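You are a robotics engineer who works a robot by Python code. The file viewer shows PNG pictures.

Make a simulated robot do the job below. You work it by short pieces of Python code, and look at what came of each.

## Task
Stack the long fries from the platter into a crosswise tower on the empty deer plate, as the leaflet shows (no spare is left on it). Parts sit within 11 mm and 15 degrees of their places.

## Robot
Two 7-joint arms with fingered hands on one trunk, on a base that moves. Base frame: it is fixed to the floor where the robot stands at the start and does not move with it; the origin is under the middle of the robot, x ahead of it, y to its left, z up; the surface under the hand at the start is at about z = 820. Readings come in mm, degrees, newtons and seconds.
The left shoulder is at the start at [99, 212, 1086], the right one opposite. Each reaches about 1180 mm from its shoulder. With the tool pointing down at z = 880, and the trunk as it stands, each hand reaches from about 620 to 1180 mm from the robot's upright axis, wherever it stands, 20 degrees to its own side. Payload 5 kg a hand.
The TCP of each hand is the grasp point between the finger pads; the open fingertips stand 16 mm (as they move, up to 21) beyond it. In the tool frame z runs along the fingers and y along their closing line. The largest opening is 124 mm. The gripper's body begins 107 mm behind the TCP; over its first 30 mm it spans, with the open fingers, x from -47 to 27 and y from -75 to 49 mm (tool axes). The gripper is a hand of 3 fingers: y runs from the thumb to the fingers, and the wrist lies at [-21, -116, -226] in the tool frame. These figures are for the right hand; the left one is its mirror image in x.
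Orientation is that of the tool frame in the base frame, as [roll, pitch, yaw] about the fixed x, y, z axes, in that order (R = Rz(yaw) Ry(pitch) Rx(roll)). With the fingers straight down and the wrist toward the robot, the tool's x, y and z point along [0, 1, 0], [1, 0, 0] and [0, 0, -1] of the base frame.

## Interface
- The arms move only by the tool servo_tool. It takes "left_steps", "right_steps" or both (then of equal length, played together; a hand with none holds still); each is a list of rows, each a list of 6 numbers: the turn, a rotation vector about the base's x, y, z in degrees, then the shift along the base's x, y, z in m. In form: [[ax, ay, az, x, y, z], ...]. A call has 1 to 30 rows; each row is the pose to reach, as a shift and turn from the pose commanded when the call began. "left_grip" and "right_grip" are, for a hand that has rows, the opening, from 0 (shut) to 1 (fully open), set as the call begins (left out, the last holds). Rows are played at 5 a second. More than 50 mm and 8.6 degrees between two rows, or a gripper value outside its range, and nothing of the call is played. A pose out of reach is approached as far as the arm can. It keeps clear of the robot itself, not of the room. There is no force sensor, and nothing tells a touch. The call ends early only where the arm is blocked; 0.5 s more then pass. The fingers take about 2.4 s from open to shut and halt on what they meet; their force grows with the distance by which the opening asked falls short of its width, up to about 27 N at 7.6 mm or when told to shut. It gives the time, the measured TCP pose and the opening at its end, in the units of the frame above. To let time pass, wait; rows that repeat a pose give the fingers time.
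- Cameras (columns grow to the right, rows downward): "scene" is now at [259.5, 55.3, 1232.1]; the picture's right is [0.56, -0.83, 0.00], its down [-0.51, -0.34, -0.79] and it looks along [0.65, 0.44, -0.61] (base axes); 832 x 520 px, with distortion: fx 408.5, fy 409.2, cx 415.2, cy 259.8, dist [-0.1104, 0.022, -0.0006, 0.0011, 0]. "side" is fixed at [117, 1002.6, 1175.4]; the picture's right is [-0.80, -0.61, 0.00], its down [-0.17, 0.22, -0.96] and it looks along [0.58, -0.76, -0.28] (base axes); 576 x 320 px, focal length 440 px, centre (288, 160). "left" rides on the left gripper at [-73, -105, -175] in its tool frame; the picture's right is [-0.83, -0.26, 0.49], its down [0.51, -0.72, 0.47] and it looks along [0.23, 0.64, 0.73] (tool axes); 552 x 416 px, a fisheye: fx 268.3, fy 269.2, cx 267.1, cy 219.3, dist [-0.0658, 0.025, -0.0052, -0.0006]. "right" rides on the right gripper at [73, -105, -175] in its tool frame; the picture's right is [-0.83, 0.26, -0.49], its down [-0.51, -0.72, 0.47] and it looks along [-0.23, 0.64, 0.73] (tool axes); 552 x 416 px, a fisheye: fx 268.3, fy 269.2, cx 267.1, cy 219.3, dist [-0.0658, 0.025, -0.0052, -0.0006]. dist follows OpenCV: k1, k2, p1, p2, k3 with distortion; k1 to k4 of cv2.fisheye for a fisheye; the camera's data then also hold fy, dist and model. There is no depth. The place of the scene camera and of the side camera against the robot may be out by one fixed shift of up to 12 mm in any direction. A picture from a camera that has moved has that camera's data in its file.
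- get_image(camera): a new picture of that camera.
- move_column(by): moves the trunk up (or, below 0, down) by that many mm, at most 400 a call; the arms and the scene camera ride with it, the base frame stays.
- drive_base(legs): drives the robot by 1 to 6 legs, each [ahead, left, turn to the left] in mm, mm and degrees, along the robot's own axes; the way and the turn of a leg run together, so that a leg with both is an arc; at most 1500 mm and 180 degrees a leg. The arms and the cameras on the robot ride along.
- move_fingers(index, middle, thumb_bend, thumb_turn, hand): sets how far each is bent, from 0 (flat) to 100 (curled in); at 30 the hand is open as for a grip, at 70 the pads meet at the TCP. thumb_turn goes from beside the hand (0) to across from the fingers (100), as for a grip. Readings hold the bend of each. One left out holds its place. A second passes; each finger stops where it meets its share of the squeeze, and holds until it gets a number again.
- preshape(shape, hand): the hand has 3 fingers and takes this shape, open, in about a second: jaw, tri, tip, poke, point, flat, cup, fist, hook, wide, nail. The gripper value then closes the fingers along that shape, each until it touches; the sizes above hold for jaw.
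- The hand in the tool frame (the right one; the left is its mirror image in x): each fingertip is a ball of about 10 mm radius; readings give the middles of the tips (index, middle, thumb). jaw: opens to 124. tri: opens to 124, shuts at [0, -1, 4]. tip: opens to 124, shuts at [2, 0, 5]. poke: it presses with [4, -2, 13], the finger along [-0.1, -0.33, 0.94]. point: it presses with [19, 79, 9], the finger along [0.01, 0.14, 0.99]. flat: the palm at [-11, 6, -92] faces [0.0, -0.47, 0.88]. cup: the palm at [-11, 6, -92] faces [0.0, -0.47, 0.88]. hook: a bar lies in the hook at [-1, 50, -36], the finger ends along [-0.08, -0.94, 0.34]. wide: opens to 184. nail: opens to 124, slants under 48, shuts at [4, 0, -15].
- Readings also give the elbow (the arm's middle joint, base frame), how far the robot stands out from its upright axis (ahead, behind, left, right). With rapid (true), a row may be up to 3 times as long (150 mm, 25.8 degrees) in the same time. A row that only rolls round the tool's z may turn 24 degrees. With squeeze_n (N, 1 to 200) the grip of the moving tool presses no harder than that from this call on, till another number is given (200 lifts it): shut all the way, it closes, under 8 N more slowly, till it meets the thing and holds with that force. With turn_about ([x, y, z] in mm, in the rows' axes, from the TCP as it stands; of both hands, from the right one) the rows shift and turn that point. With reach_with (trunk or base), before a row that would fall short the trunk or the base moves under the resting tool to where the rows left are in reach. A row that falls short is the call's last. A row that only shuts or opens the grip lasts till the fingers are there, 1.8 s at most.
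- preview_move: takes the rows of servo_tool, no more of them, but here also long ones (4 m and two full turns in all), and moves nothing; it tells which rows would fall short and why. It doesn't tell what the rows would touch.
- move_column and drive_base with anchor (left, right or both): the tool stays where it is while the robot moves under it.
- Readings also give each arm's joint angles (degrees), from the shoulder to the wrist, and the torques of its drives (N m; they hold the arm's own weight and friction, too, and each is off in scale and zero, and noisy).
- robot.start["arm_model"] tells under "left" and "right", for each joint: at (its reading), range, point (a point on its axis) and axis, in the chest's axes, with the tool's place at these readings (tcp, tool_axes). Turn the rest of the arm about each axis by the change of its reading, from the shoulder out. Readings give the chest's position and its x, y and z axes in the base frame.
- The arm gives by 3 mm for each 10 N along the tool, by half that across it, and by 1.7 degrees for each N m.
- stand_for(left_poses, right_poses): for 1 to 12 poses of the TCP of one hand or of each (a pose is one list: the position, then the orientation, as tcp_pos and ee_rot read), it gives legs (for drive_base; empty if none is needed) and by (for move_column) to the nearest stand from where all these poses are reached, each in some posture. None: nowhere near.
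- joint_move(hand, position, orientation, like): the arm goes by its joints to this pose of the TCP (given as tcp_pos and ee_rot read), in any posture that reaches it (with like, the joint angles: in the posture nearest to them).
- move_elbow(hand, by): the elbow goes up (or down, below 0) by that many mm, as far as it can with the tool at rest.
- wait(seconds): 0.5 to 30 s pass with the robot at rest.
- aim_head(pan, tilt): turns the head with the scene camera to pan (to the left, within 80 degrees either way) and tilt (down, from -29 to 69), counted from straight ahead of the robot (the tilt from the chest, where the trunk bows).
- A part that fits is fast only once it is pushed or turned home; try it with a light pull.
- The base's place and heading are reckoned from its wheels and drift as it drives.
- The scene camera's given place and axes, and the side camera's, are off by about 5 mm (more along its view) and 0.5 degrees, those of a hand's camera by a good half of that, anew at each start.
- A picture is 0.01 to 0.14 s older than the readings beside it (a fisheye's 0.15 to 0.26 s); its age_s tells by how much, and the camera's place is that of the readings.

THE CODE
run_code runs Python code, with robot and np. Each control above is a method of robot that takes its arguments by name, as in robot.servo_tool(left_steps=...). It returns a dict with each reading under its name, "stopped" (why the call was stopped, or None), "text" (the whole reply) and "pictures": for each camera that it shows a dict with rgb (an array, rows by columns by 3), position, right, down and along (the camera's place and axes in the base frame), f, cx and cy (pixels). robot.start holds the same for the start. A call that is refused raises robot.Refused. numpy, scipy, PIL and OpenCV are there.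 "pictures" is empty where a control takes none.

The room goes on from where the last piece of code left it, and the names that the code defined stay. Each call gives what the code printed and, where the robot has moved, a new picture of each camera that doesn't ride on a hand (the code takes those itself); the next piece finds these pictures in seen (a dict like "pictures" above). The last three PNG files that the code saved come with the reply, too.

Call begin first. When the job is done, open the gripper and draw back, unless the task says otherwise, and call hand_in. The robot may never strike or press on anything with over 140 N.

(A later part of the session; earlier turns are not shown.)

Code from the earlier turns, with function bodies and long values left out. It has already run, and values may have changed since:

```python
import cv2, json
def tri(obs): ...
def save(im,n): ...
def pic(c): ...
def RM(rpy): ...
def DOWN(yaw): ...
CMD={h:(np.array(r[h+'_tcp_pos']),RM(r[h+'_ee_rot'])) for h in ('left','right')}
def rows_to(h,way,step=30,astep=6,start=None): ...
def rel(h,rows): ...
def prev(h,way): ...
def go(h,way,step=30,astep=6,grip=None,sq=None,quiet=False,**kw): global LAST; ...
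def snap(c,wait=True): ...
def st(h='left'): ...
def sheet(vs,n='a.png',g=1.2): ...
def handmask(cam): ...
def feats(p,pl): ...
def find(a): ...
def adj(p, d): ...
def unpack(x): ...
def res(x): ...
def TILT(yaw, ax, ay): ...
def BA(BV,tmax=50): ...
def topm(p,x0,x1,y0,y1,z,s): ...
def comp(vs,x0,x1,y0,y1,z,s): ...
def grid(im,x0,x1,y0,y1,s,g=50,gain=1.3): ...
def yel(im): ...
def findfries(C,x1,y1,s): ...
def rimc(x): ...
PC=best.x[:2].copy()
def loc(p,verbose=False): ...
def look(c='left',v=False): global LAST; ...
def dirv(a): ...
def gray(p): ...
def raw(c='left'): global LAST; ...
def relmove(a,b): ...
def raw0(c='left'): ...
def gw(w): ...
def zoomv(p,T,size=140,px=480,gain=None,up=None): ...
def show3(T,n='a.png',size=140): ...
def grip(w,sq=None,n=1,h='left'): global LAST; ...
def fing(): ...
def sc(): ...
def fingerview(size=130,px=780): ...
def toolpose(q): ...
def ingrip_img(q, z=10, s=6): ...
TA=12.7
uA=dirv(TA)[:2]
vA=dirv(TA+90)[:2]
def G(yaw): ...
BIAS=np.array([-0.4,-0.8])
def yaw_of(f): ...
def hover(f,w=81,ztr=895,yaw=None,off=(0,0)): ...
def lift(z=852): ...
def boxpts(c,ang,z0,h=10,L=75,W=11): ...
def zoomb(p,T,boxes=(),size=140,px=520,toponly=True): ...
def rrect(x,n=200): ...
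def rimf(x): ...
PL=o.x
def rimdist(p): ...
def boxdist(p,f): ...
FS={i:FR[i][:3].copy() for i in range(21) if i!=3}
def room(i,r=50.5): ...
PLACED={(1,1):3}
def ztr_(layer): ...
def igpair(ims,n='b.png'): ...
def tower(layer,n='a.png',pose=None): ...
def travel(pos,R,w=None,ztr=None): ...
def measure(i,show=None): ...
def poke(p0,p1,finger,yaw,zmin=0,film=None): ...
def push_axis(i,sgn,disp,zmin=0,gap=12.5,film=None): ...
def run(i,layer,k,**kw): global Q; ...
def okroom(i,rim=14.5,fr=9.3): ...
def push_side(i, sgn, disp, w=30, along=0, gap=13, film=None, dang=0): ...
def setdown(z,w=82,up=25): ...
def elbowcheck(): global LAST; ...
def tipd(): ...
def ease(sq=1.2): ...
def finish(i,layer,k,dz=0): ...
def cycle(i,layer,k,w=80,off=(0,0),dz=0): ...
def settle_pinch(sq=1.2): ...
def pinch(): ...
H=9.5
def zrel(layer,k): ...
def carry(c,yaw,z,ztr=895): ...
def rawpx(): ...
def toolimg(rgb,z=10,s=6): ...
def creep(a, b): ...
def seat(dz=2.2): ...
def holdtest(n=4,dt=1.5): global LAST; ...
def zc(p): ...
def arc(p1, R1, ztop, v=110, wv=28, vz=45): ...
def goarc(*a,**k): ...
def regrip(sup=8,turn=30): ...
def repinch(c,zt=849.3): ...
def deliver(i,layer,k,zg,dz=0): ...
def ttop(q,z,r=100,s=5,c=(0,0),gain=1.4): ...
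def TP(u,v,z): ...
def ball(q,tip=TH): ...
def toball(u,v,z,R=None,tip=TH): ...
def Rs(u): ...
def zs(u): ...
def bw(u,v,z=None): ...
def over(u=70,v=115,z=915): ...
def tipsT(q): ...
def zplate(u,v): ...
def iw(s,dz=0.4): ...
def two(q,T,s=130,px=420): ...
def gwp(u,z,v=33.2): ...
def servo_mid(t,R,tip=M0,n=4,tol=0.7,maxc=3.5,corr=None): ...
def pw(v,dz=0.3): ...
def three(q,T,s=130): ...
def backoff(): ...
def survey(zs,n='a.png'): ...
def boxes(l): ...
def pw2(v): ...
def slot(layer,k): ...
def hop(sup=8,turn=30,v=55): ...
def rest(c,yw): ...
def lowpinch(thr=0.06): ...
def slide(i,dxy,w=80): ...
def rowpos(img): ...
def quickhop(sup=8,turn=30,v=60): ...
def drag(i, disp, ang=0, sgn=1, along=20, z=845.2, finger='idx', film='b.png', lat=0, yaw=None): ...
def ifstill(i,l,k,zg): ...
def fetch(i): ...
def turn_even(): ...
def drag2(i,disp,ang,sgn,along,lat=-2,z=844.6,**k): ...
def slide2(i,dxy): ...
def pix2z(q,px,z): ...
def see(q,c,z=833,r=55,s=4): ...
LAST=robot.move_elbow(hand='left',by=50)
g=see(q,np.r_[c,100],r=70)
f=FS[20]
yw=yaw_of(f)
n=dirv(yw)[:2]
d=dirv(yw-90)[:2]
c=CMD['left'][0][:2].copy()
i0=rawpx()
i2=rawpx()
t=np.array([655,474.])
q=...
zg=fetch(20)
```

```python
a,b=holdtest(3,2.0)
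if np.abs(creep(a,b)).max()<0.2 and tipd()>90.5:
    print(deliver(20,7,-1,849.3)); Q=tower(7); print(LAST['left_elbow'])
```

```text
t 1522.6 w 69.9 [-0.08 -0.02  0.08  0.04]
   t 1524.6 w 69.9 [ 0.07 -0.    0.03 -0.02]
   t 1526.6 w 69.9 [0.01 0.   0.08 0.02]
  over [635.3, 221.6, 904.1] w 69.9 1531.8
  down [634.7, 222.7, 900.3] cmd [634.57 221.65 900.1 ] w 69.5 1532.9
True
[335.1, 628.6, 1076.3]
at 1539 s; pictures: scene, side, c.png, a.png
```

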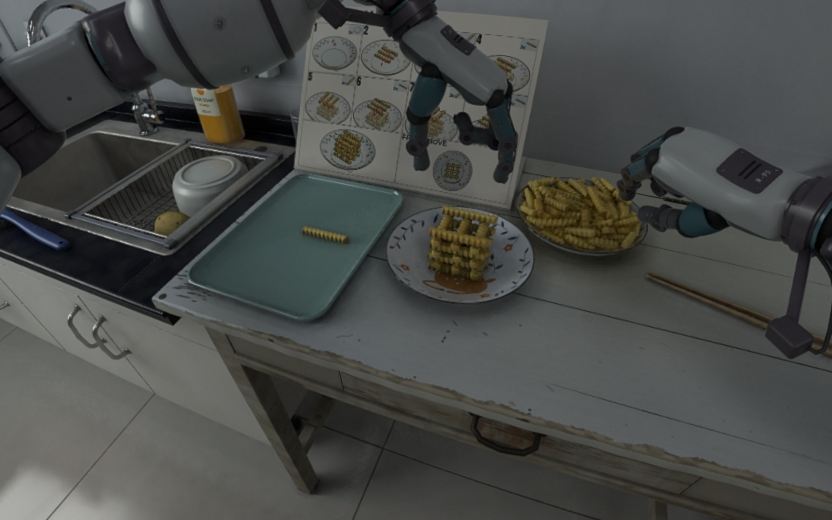

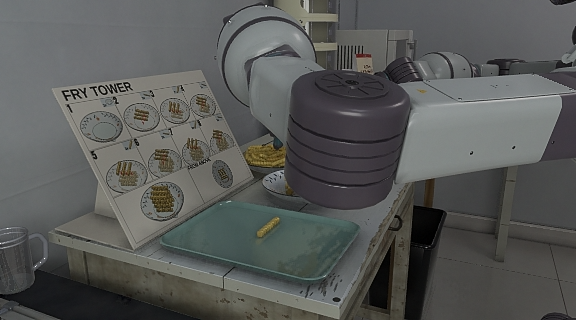

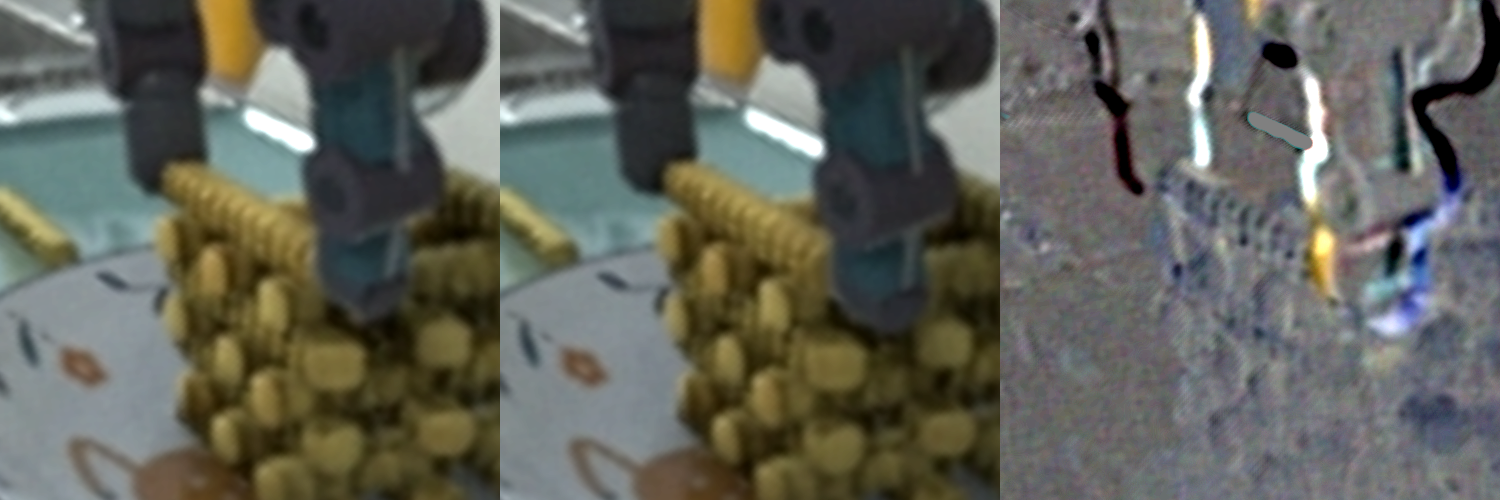

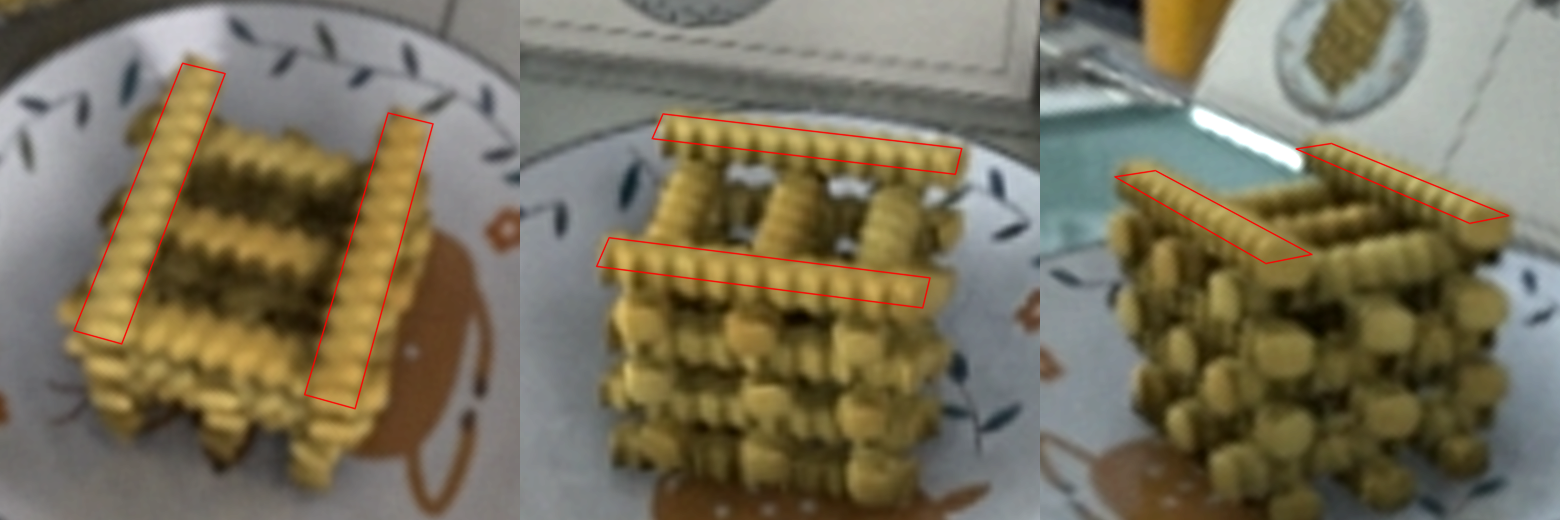

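```python
q=measure(8)
u1=dirv(PL[2])[:2];v1=dirv(PL[2]+90)[:2]
CC=PL[:2]-u1*(PL[3]-PL[5])-v1*(PL[4]-PL[5]);dg=-(u1+v1)/np.sqrt(2);CR=CC+dg*21.5;YC=PL[2]+45
print(CC,CR,YC)
travel(np.r_[CR+dirv(YC)[:2]*40,900],G(YC),w=80);q=look('left');print(q['n'],LAST['left_elbow'])
ims=[]
for z in (833,):
    x0,x1,y0,y1=CR[0]-70,CR[0]+70,CR[1]-80,CR[1]+80
    im=grid(comp([q],x0,x1,y0,y1,z,5),x0,x1,y0,y1,5)
    B=boxpts(CR,YC+90,0)[:4];cv2.polylines(im,[np.round(np.c_[(y1-B[:,1])*5,(x1-B[:,0])*5]).astype(np.int32)],True,(255,0,0),1)
    A=np.array([CC+dirv(a)[:2]*PL[5] for a in np.linspace(PL[2]+180,PL[2]+270,20)]);A=np.vstack([A[0]+v1*60,A,A[-1]+u1*60])
    cv2.polylines(im,[np.round(np.c_[(y1-A[:,1])*5,(x1-A[:,0])*5]).astype(np.int32)],False,(0,0,255),1);ims.append(im)
save(np.hstack(ims),'a.png')
save(np.hstack([zoomv(raw(),np.r_[CR,830],110,500),zoomv(sc(),np.r_[CR,830],110,500)]),'b.png')
```

```text
seen 8 [603.99 431.76 102.53  76.24  10.57] was [603.71 431.77 102.52] n 102
   ['idx rim 31 fry 99.0(-1)', 'thb rim 93 fry 99.0(-1)']
[489.53 356.81] [477.83 338.77] 57.02767341997125
101 [31.3, 686.9, 1110.3]
at 1546 s; pictures: scene, side, a.png, b.png
```

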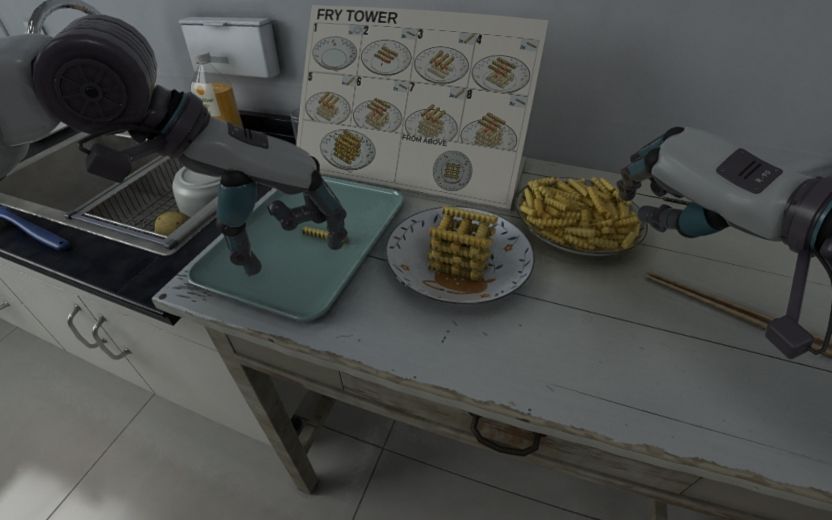

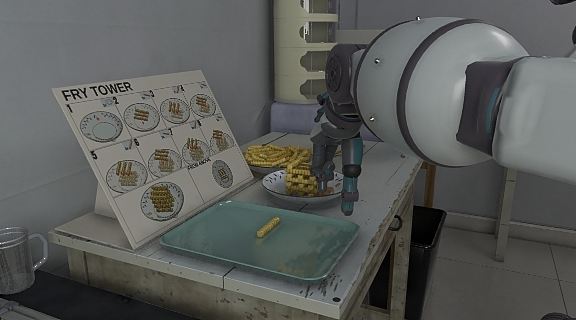

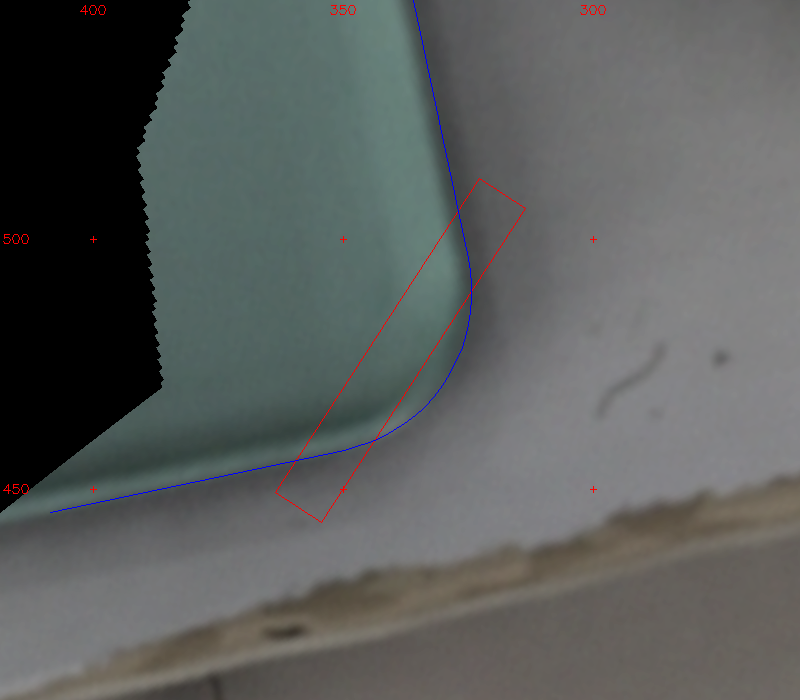

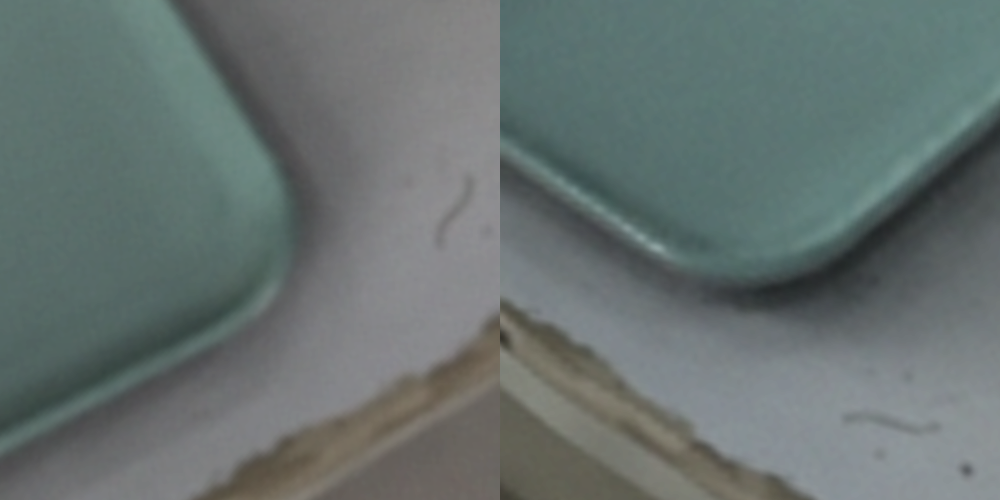

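```python
CR=CC+dg*19.5;ST=CC-dg*38
hover(FS[8]);p=CMD['left'][0].copy()
go('left',[((p[0],p[1],845),None,5),((p[0],p[1],841.2),None,2)],quiet=True);grip(60,1.2,n=7);print(tipd())
go('left',[((p[0],p[1],842),None,1.5),((*(ST+BIAS),842),G(YC),5),((*(ST+BIAS),841.4),None,1)],astep=3,quiet=True);print(tipd(),LAST['left_tcp_pos'],rowpos(rawpx()))
grip(80.5,n=4);FS[8]=np.r_[ST,YC+90];print(room(8),rowpos(rawpx()),LAST['left_elbow'])
save(np.clip(toolimg(rawpx())[0:300]*1.5,0,255).astype(np.uint8),'a.png')
```

```text
91.0
88.4 [509.8, 387.7, 843.0] [np.float64(1.95), np.float64(1.36)]
['idx rim 24 fry 99.0(-1)', 'thb rim 24 fry 99.0(-1)'] [np.float64(2.72), np.float64(2.04)] [35.4, 685.6, 1113.0]
at 1560 s; pictures: scene, side, a.png
```

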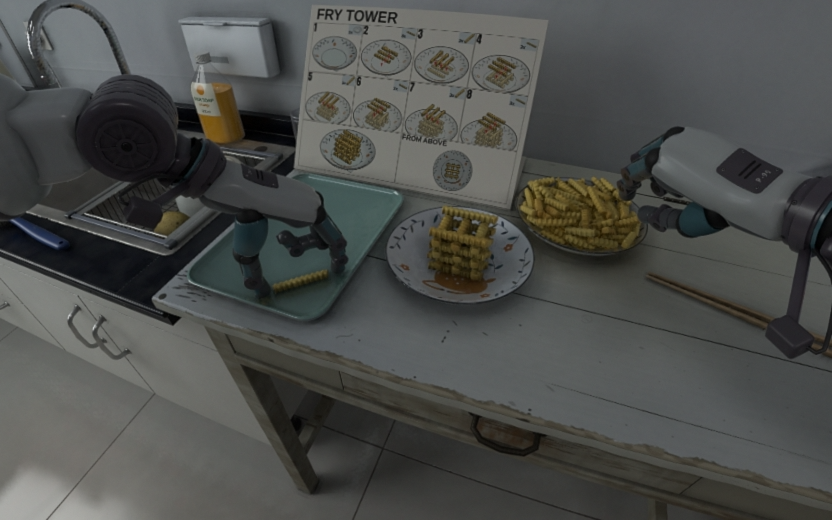

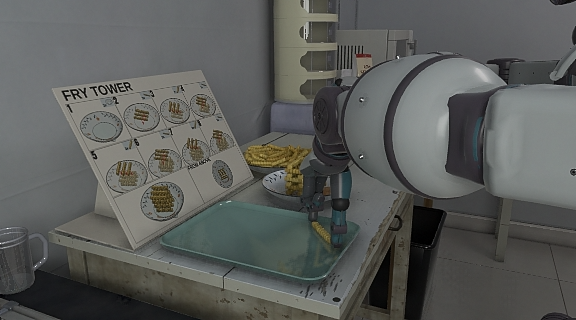

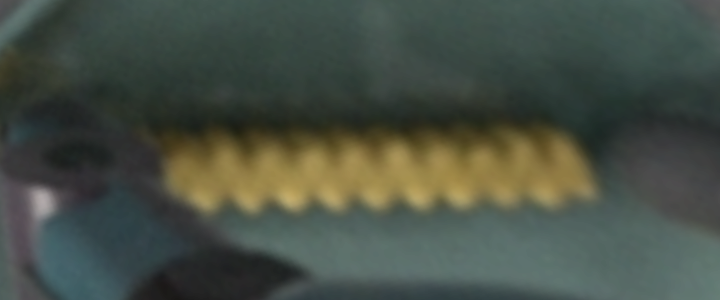

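```python
nC=dirv(YC)[:2];dC=dirv(YC-90)[:2]
p=CMD['left'][0].copy()
go('left',[((*(p[:2]+nC*2.0),843),None,1.5),((*(p[:2]+nC*2.0),841.0),None,1.5)],quiet=True);print(rowpos(rawpx()),LAST['left_tcp_pos'])
ok=lowpinch(0.12);print(ok,rowpos(rawpx()),LAST['left_tcp_pos'],LAST['left_gripper_width'])
save(np.clip(toolimg(rawpx())[0:300]*1.5,0,255).astype(np.uint8),'a.png')
```

```text
[np.float64(0.49), np.float64(-0.16)] [510.5, 389.8, 840.4]
  seat z 842.0 -> 841.4 w 73.9 -> 73.5 tips 94.1
   t 1567.9 w 73.3 [-0.36 -0.04 -0.18 -0.02]
  lift shift [-0.57 -0.16 -0.54 -0.16] tips 94.1
   t 1570.4 w 73.2 [ 0.   -0.    0.01  0.02]
True [np.float64(1.1), np.float64(0.45)] [511.1, 389.7, 844.5] 73.2
at 1570 s; pictures: scene, side, a.png
```

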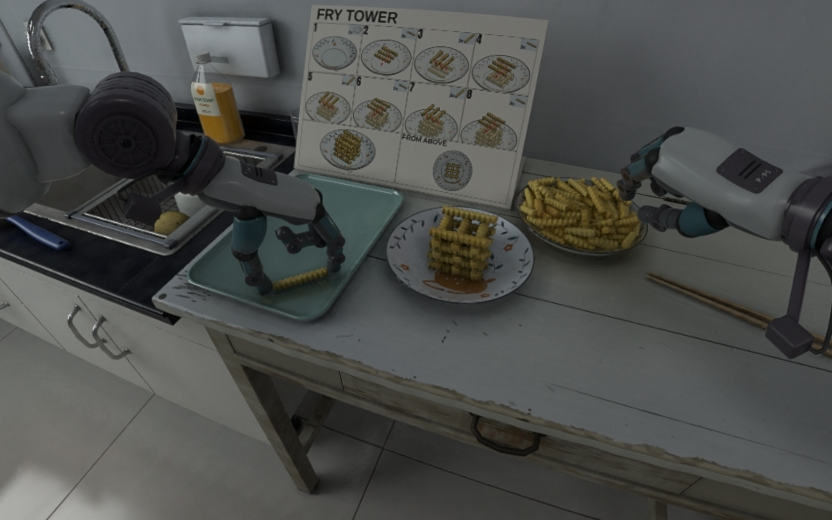

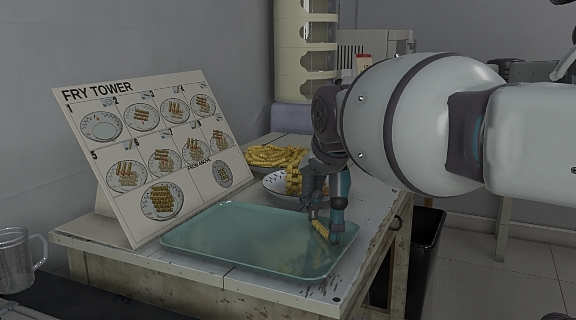

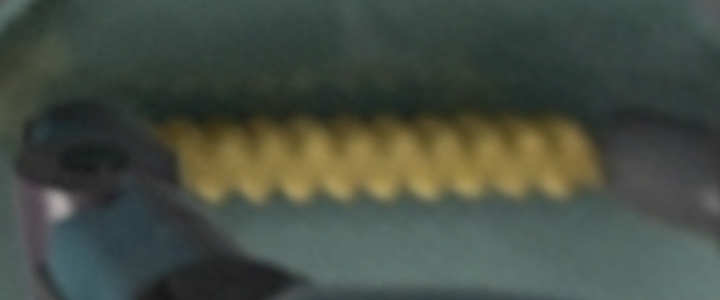

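```python
p=CMD['left'][0].copy();cR=CR+BIAS+dC*1.3
go('left',[((p[0],p[1],849),None,2.5)],quiet=True)
goarc((*cR,854),G(YC),856,v=50,vz=20)
print(LAST['left_tcp_pos'],LAST['left_gripper_width'],tipd())
frames=[];i0=rawpx();frames.append(i0);r0=rowpos(i0);print(r0)
if LAST['left_gripper_width']>69.5:
    for z in (852.6,851.6,850.8,850.0,849.2,848.4,847.6,846.8):
        go('left',[((*cR,z),None,1.5)],quiet=True);im=rawpx();cr=creep(i0,im);frames.append(im)
        print(z,LAST['left_tcp_pos'],LAST['left_gripper_width'],rowpos(im),cr)
        if (cr[0]+cr[2])/2>0.45: break
save(np.vstack([np.clip(toolimg(x)[70:230]*1.4,0,255).astype(np.uint8) for x in (frames[0],frames[-2],frames[-1])]),'a.png')
save(np.hstack([zoomv(raw(),np.r_[CR,840],110,500),zoomv(sc(),np.r_[CR,840],110,500)]),'b.png')
```

```text
[479.2, 338.4, 854.9] 73.1 93.4
[np.float64(1.22), np.float64(0.75)]
852.6 [479.0, 340.2, 853.6] 73.1 [np.float64(1.22), np.float64(0.72)] [-0.01 -0.02  0.02 -0.02]
851.6 [479.6, 338.8, 853.2] 73.1 [np.float64(1.16), np.float64(0.73)] [0.07 0.01 0.03 0.02]
850.8 [479.2, 340.1, 851.1] 73.1 [np.float64(1.14), np.float64(0.81)] [-0.   -0.02  0.04  0.01]
850.0 [479.0, 338.1, 849.8] 73.1 [np.float64(1.32), np.float64(0.9)] [0.15 0.04 0.27 0.11]
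849.2 [479.5, 338.5, 849.7] 73.1 [np.float64(1.14), np.float64(0.76)] [ 0.   -0.01  0.07  0.04]
848.4 [479.1, 339.6, 849.5] 73.1 [np.float64(1.49), np.float64(0.92)] [0.18 0.34 0.34 0.35]
847.6 [478.5, 339.8, 848.6] 73.2 [np.float64(1.86), np.float64(1.29)] [0.65 1.03 0.52 1.16]
at 1578 s; pictures: scene, side, a.png, b.png
```

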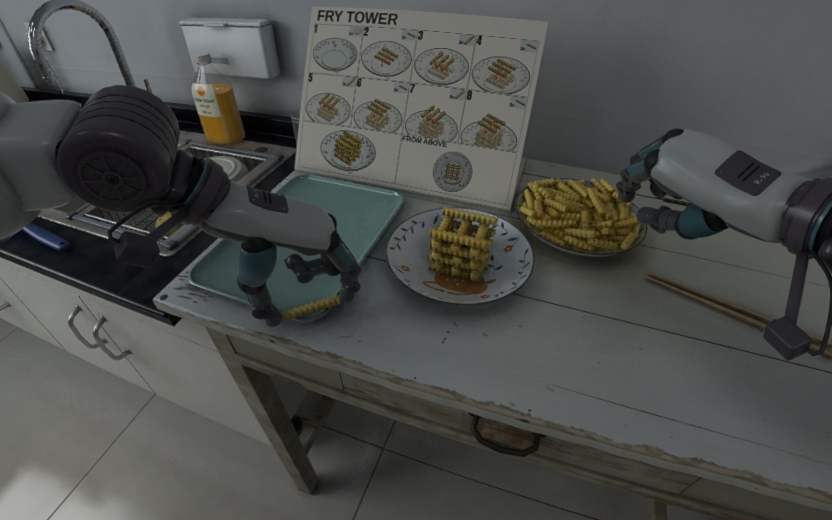

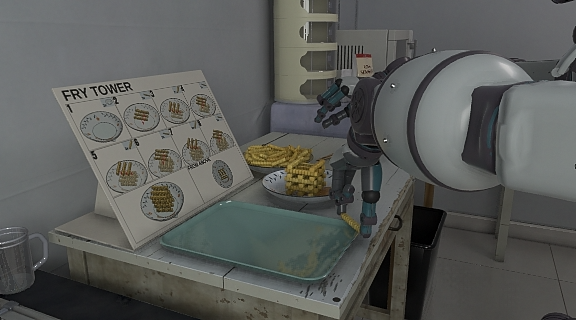

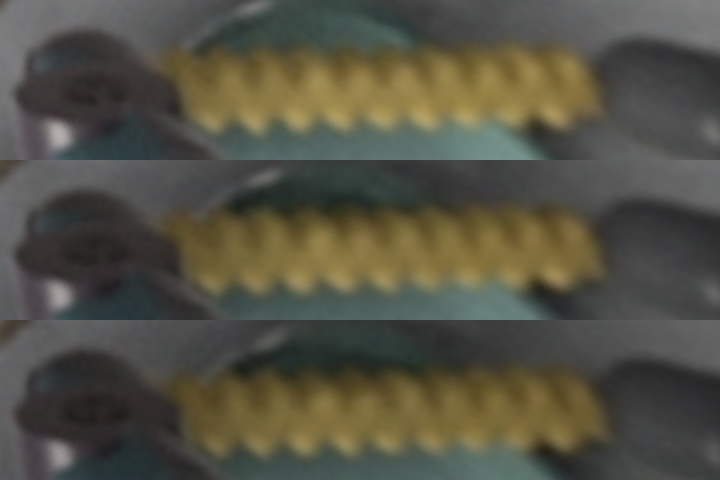

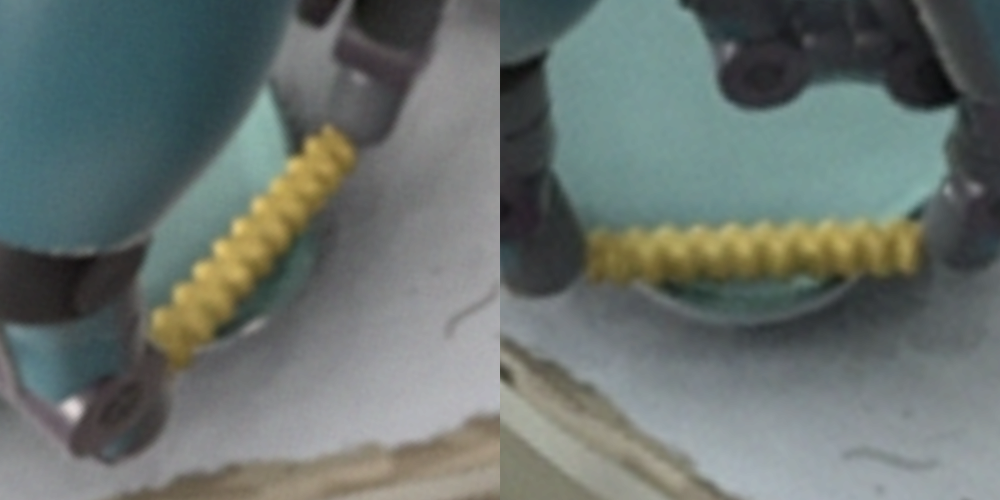

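```python
go('left',[((*cR,848.4),None,1.5)],quiet=True);i0=rawpx()
grip(80,n=4);i1=rawpx();print(rowpos(i0),rowpos(i1),LAST['left_tcp_pos'])
c2=cR-dC*1.0
go('left',[((*c2,847.1),None,1.5),((*c2,847.1),None)],quiet=True);i2=rawpx();print(rowpos(i2),LAST['left_tcp_pos'])
save(np.vstack([np.clip(toolimg(x)[70:230]*1.4,0,255).astype(np.uint8) for x in (i0,i1,i2)]),'a.png')
save(np.hstack([zoomv(raw(),np.r_[CR,840],110,500),zoomv(sc(),np.r_[CR,840],110,500)]),'b.png')
```

```text
[np.float64(2.06), np.float64(1.5)] [np.float64(1.8), np.float64(1.37)] [480.4, 340.2, 848.7]
[np.float64(3.22), np.float64(2.71)] [478.5, 340.1, 847.0]
at 1581 s; pictures: scene, side, a.png, b.png
```

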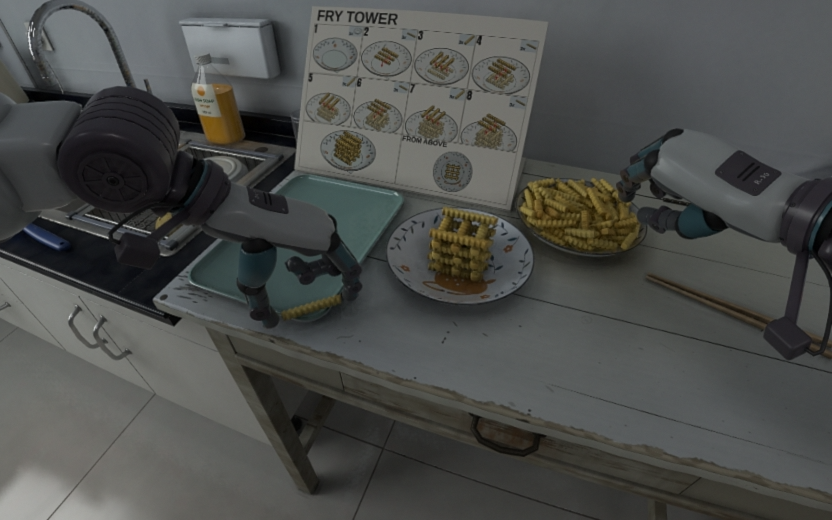

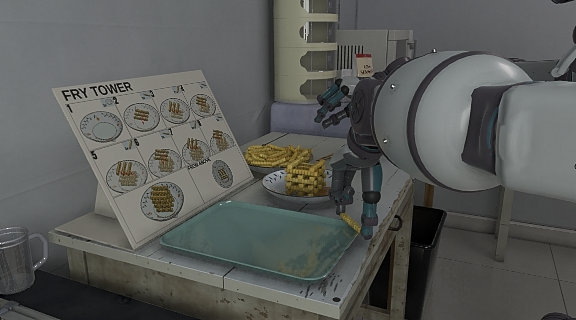

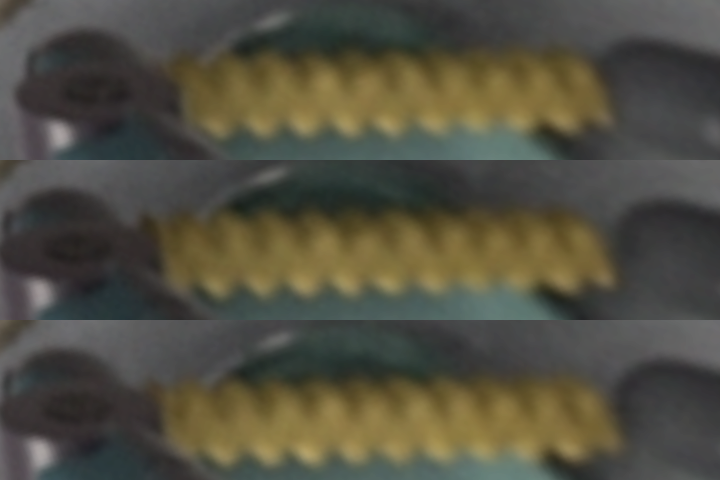

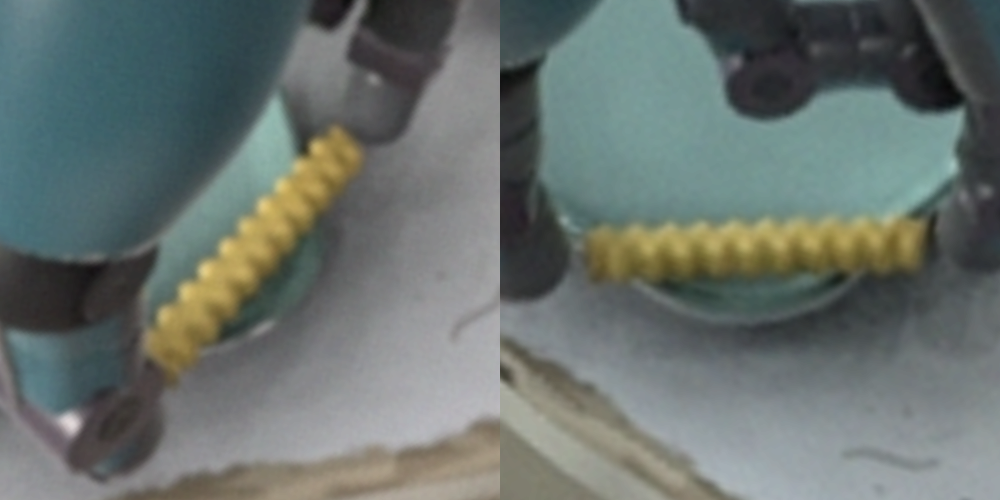

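```python
c3=c2+nC*0.4+dC*0.6
go('left',[((*c3,847.6),None,1.5),((*c3,847.6),None)],quiet=True);i0=rawpx();print(rowpos(i0),LAST['left_tcp_pos'])
grip(60,1.5,n=7);i1=rawpx();print(rowpos(i1),LAST['left_tcp_pos'],tipd(),LAST['left_gripper_width'])
go('left',[((*c3,852),None,1.6)],quiet=True);i2=rawpx();print(rowpos(i2),tipd(),LAST['left_gripper_width'])
if tipd()>90.5:
    goarc((640,445,856),G(42.5),858,v=70)
    a,b=holdtest(3,2.0);print(rowpos(b),tipd())
    im=np.clip(np.vstack([toolimg(x)[60:240] for x in (i0,i1,i2,b)])*1.5,0,255).astype(np.uint8)
    for k in range(4): cv2.line(im,(0,90+180*k),(720,90+180*k),(255,0,0),1)
    save(np.hstack([im,zoomv(sc(),np.r_[CMD['left'][0][:2],845],110,720)]),'b.png')
```

```text
[np.float64(3.17), np.float64(2.56)] [478.5, 340.1, 847.0]
[np.float64(3.47), np.float64(2.98)] [478.5, 340.1, 847.0] 92.6 72.9
[np.float64(3.47), np.float64(3.0)] 92.6 72.9
   t 1591.2 w 72.9 [0.3  0.02 0.03 0.  ]
   t 1593.2 w 72.9 [-0.04 -0.01  0.01 -0.02]
   t 1595.2 w 72.9 [-0.01 -0.01  0.02 -0.03]
[np.float64(3.62), np.float64(2.94)] 92.6
at 1595 s; pictures: scene, side, b.png
```

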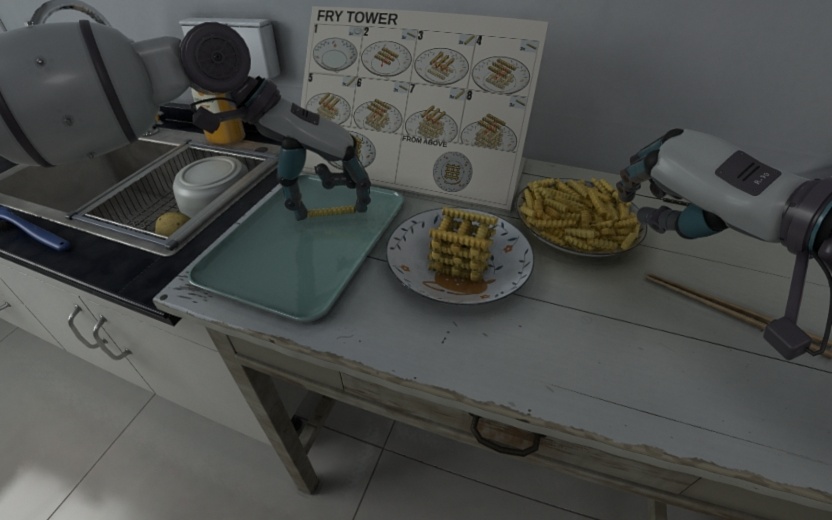

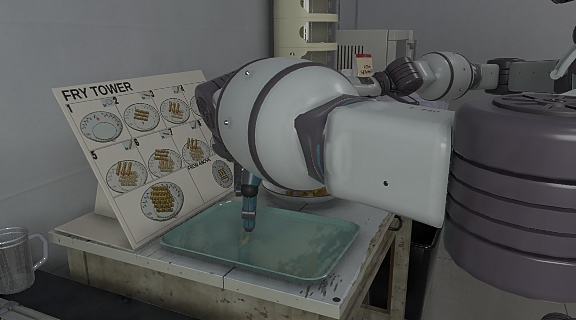

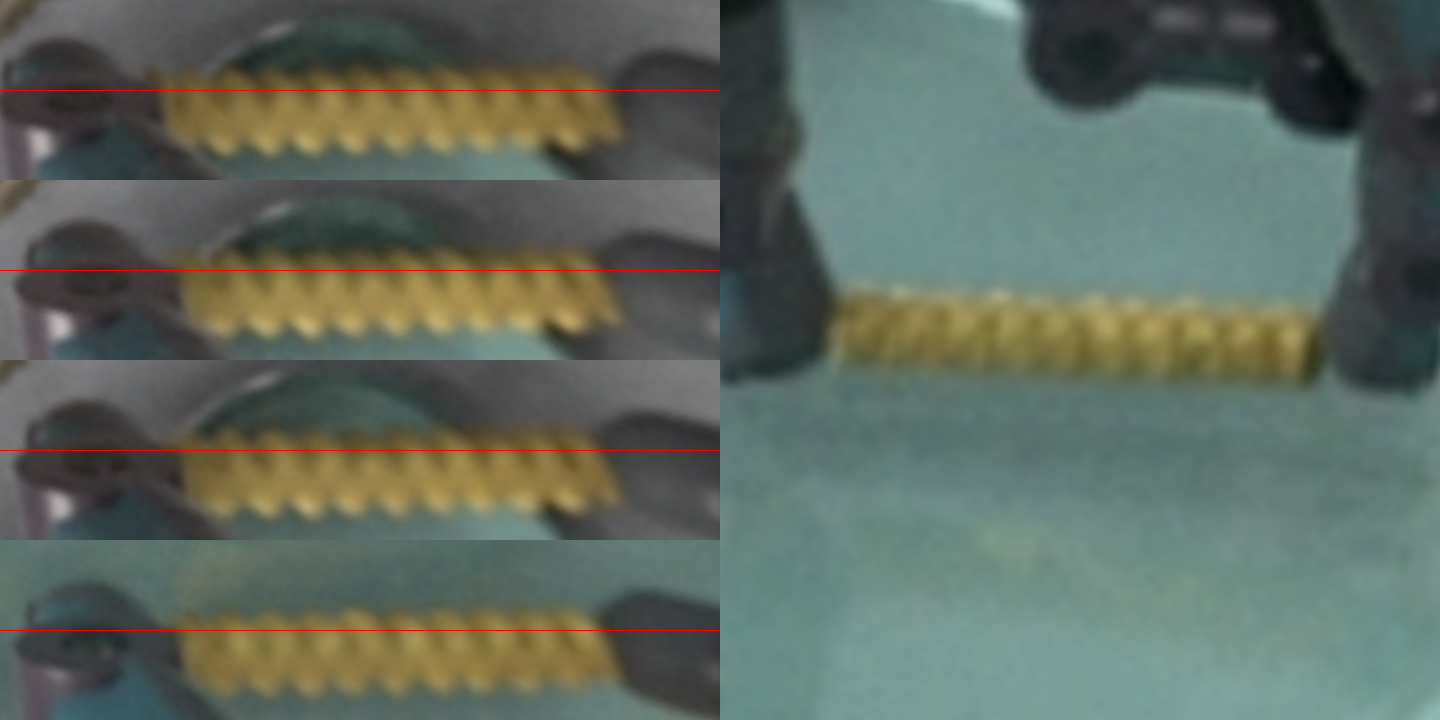

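```python
print(deliver(8,7,0,848.7)); Q=tower(7); print(LAST['left_elbow'],FS,len(PLACED))
```

```text
over [659.9, 226.6, 905.0] w 72.9 1600.1
  down [660.3, 228.3, 901.0] cmd [659.93 227.37 899.5 ] w 72.9 1601.2
True
[337.8, 627.5, 1070.1] {} 21
at 1607 s; pictures: scene, side, c.png, a.png
```

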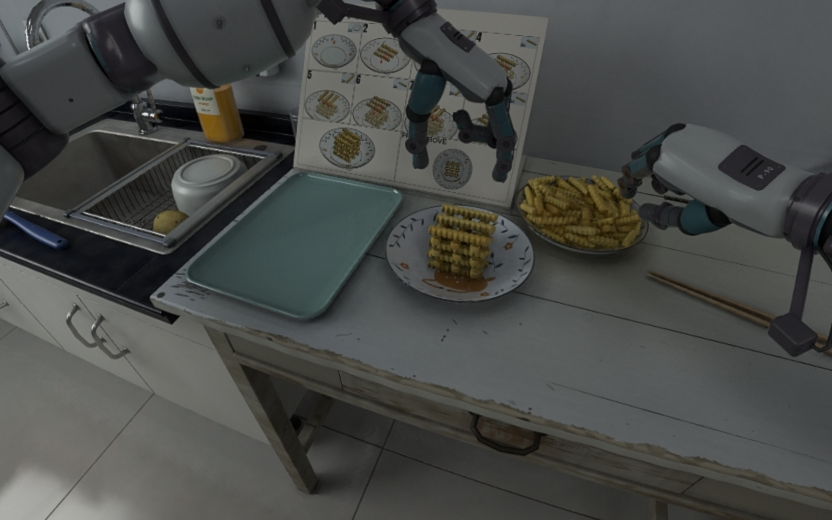

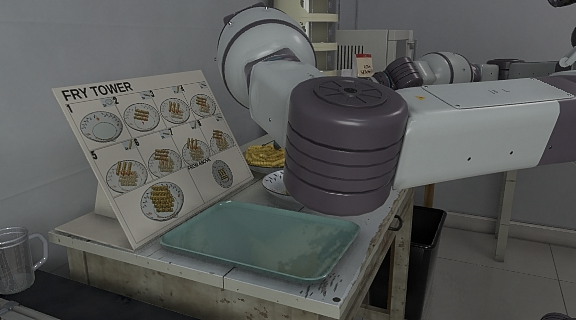

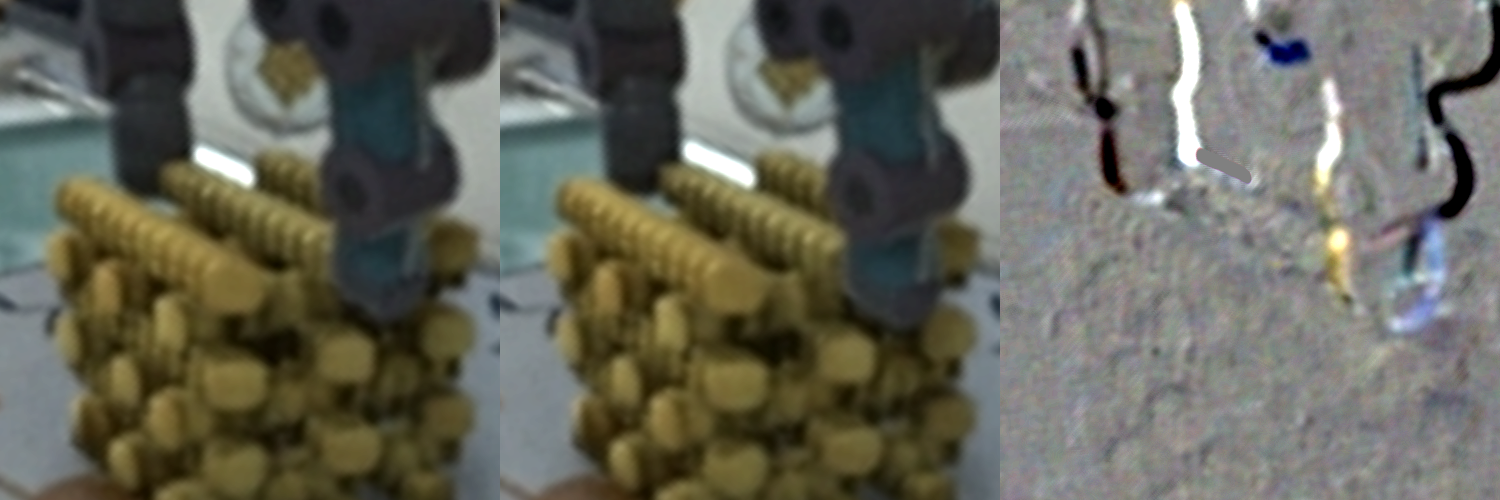

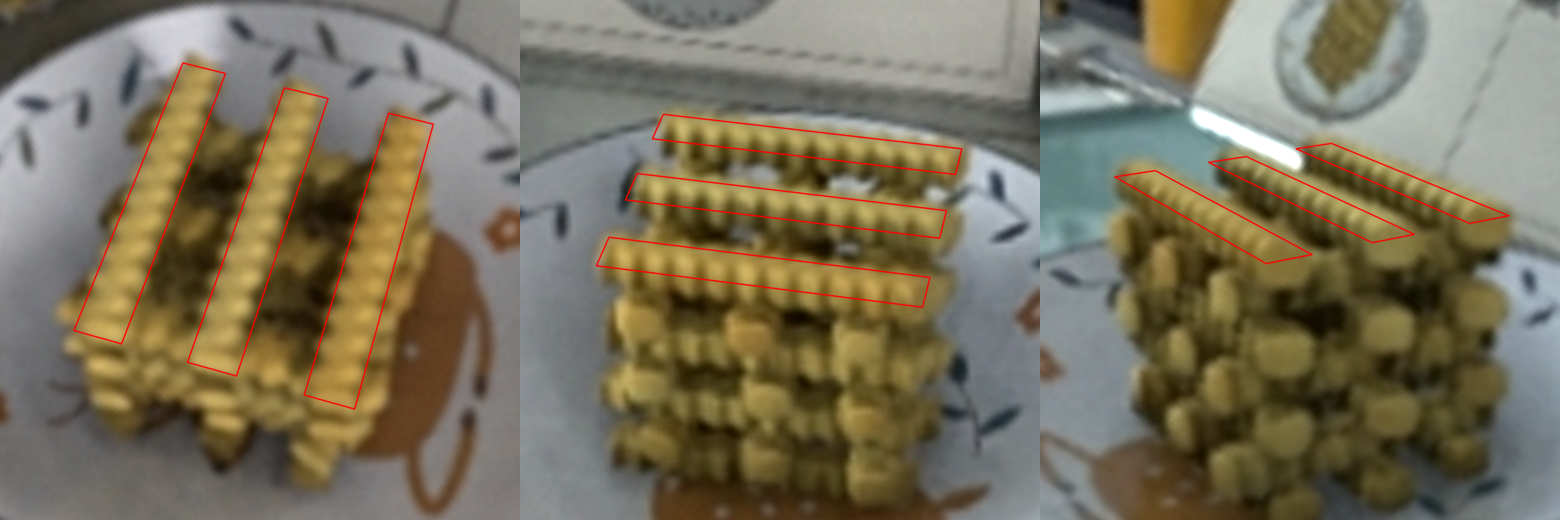

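```python
go('left',[((*CMD['left'][0][:2],965),None,15),((650,380,945),G(60),30)],quiet=True)
ql=look('left');qr=look('right');qs=look('scene')
def ideal(l,k): return (PC+uA*26*k,TA+90) if l%2==1 else (PC+vA*26*k,TA)
def endsq(l,k,s):
    c,a=ideal(l,k);d=dirv(a)[:2];n=dirv(a+90)[:2];e=c+d*37.5*s;z=828.4+(l-0.5)*H
    return np.array([np.r_[e+n*5*i,z+4.5*j] for i,j in ((-1,-1),(1,-1),(1,1),(-1,1))]*2)
odd=[(l,k) for l in (1,3,5,7) for k in (-1,0,1)];even=[(l,k) for l in (2,4,6) for k in (-1,0,1)]
T=np.r_[PC,862]
A=zoomb(ql,T,[endsq(l,k,1) for l,k in odd],135);B=zoomb(qs,T,[endsq(l,k,-1) for l,k in even],135);C=zoomb(qr,T,[endsq(l,k,-1) for l,k in odd],135)
save(np.hstack([A,B,C]),'a.png')
im=qs['rgb'];save(cv2.resize(np.clip(im[0:215,280:560]*1.7,0,255).astype(np.uint8),None,fx=4.5,fy=4.5,interpolation=cv2.INTER_CUBIC),'b.png')
```

```text
at 1611 s; pictures: scene, side, a.png, b.png
```

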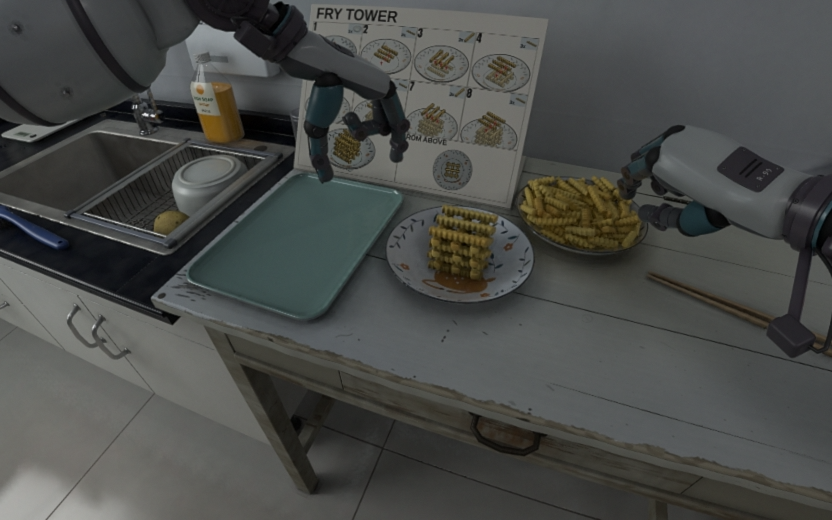

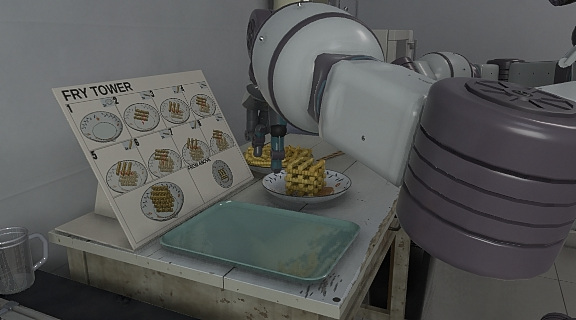

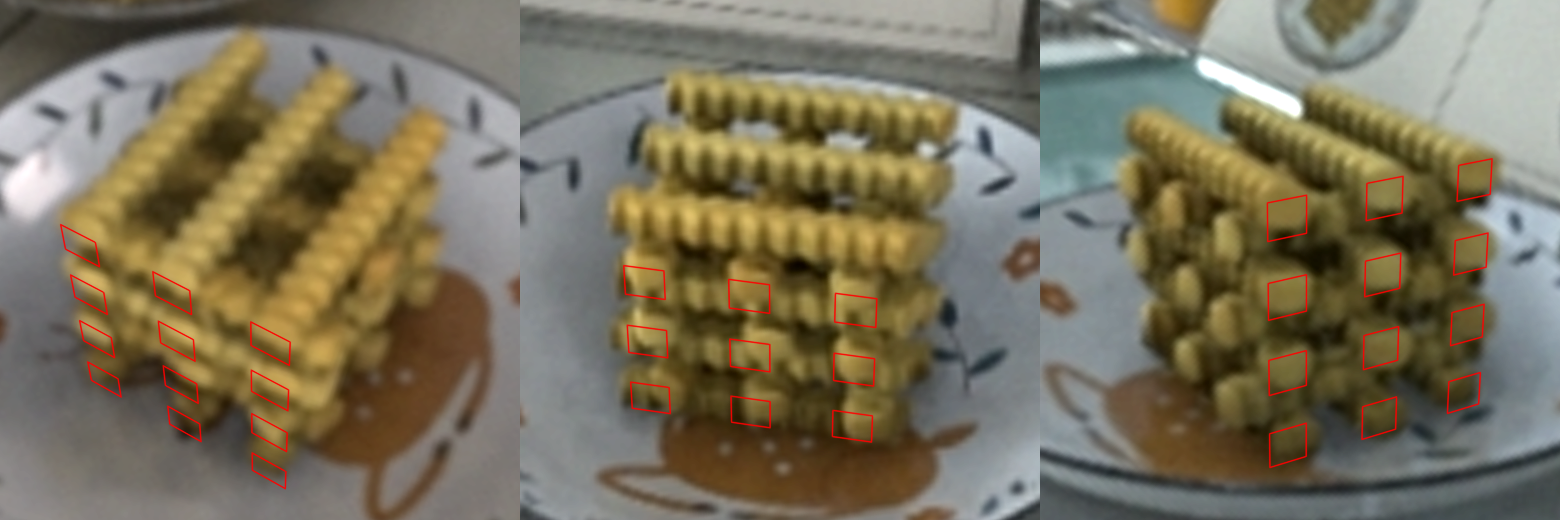

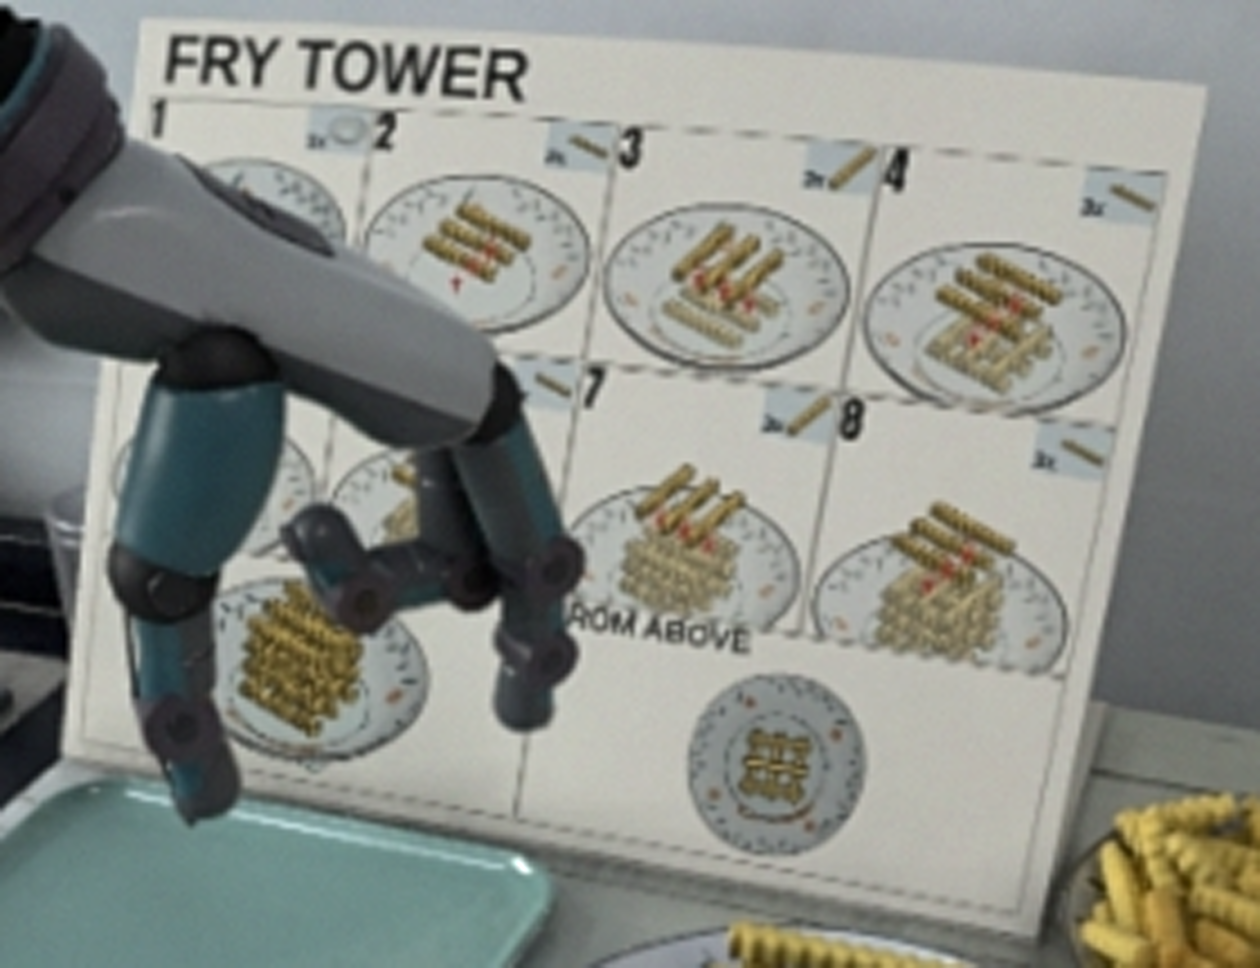

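```python
print(robot.start['left_tcp_pos'],robot.start['right_tcp_pos'])
go('left',[((640,400,1000),G(60),25),((560,520,1020),G(60),30)],grip=1.0)
pr,Rr=CMD['right']
go('right',[((pr[0]-15,pr[1]-20,1000),Rr,20),((640,-130,1030),Rr,30)],grip=1.0)
LAST=robot.wait(seconds=8)
a=robot.start['pictures']['side']['rgb'];b=robot.get_image(camera='side')['pictures']['side']['rgb']
save(cv2.resize(np.vstack([a,b]),None,fx=2,fy=2,interpolation=cv2.INTER_CUBIC),'a.png')
qs=look('scene');save(zoomb(qs,T,[endsq(l,k,-1) for l,k in even],230,800),'b.png')
print(LAST['left_gripper_width'],LAST['right_gripper_width'],LAST['left_elbow'],LAST['right_elbow'])
```

```text
[419.0, 527.3, 1127.8] [692.7, 99.7, 1050.5]
left [560.0, 519.6, 1021.0] [178.9, -0.2, 59.9] err [ 0.  -0.4  1. ] w 114.3
right [640.9, -129.5, 1029.9] [141.9, 25.3, 149.9] err [ 0.9  0.5 -0.1] w 112.1
114.3 112.1 [60.9, 689.5, 1093.2] [241.7, -667.7, 1106.3]
at 1624 s; pictures: scene, side, a.png, b.png
```

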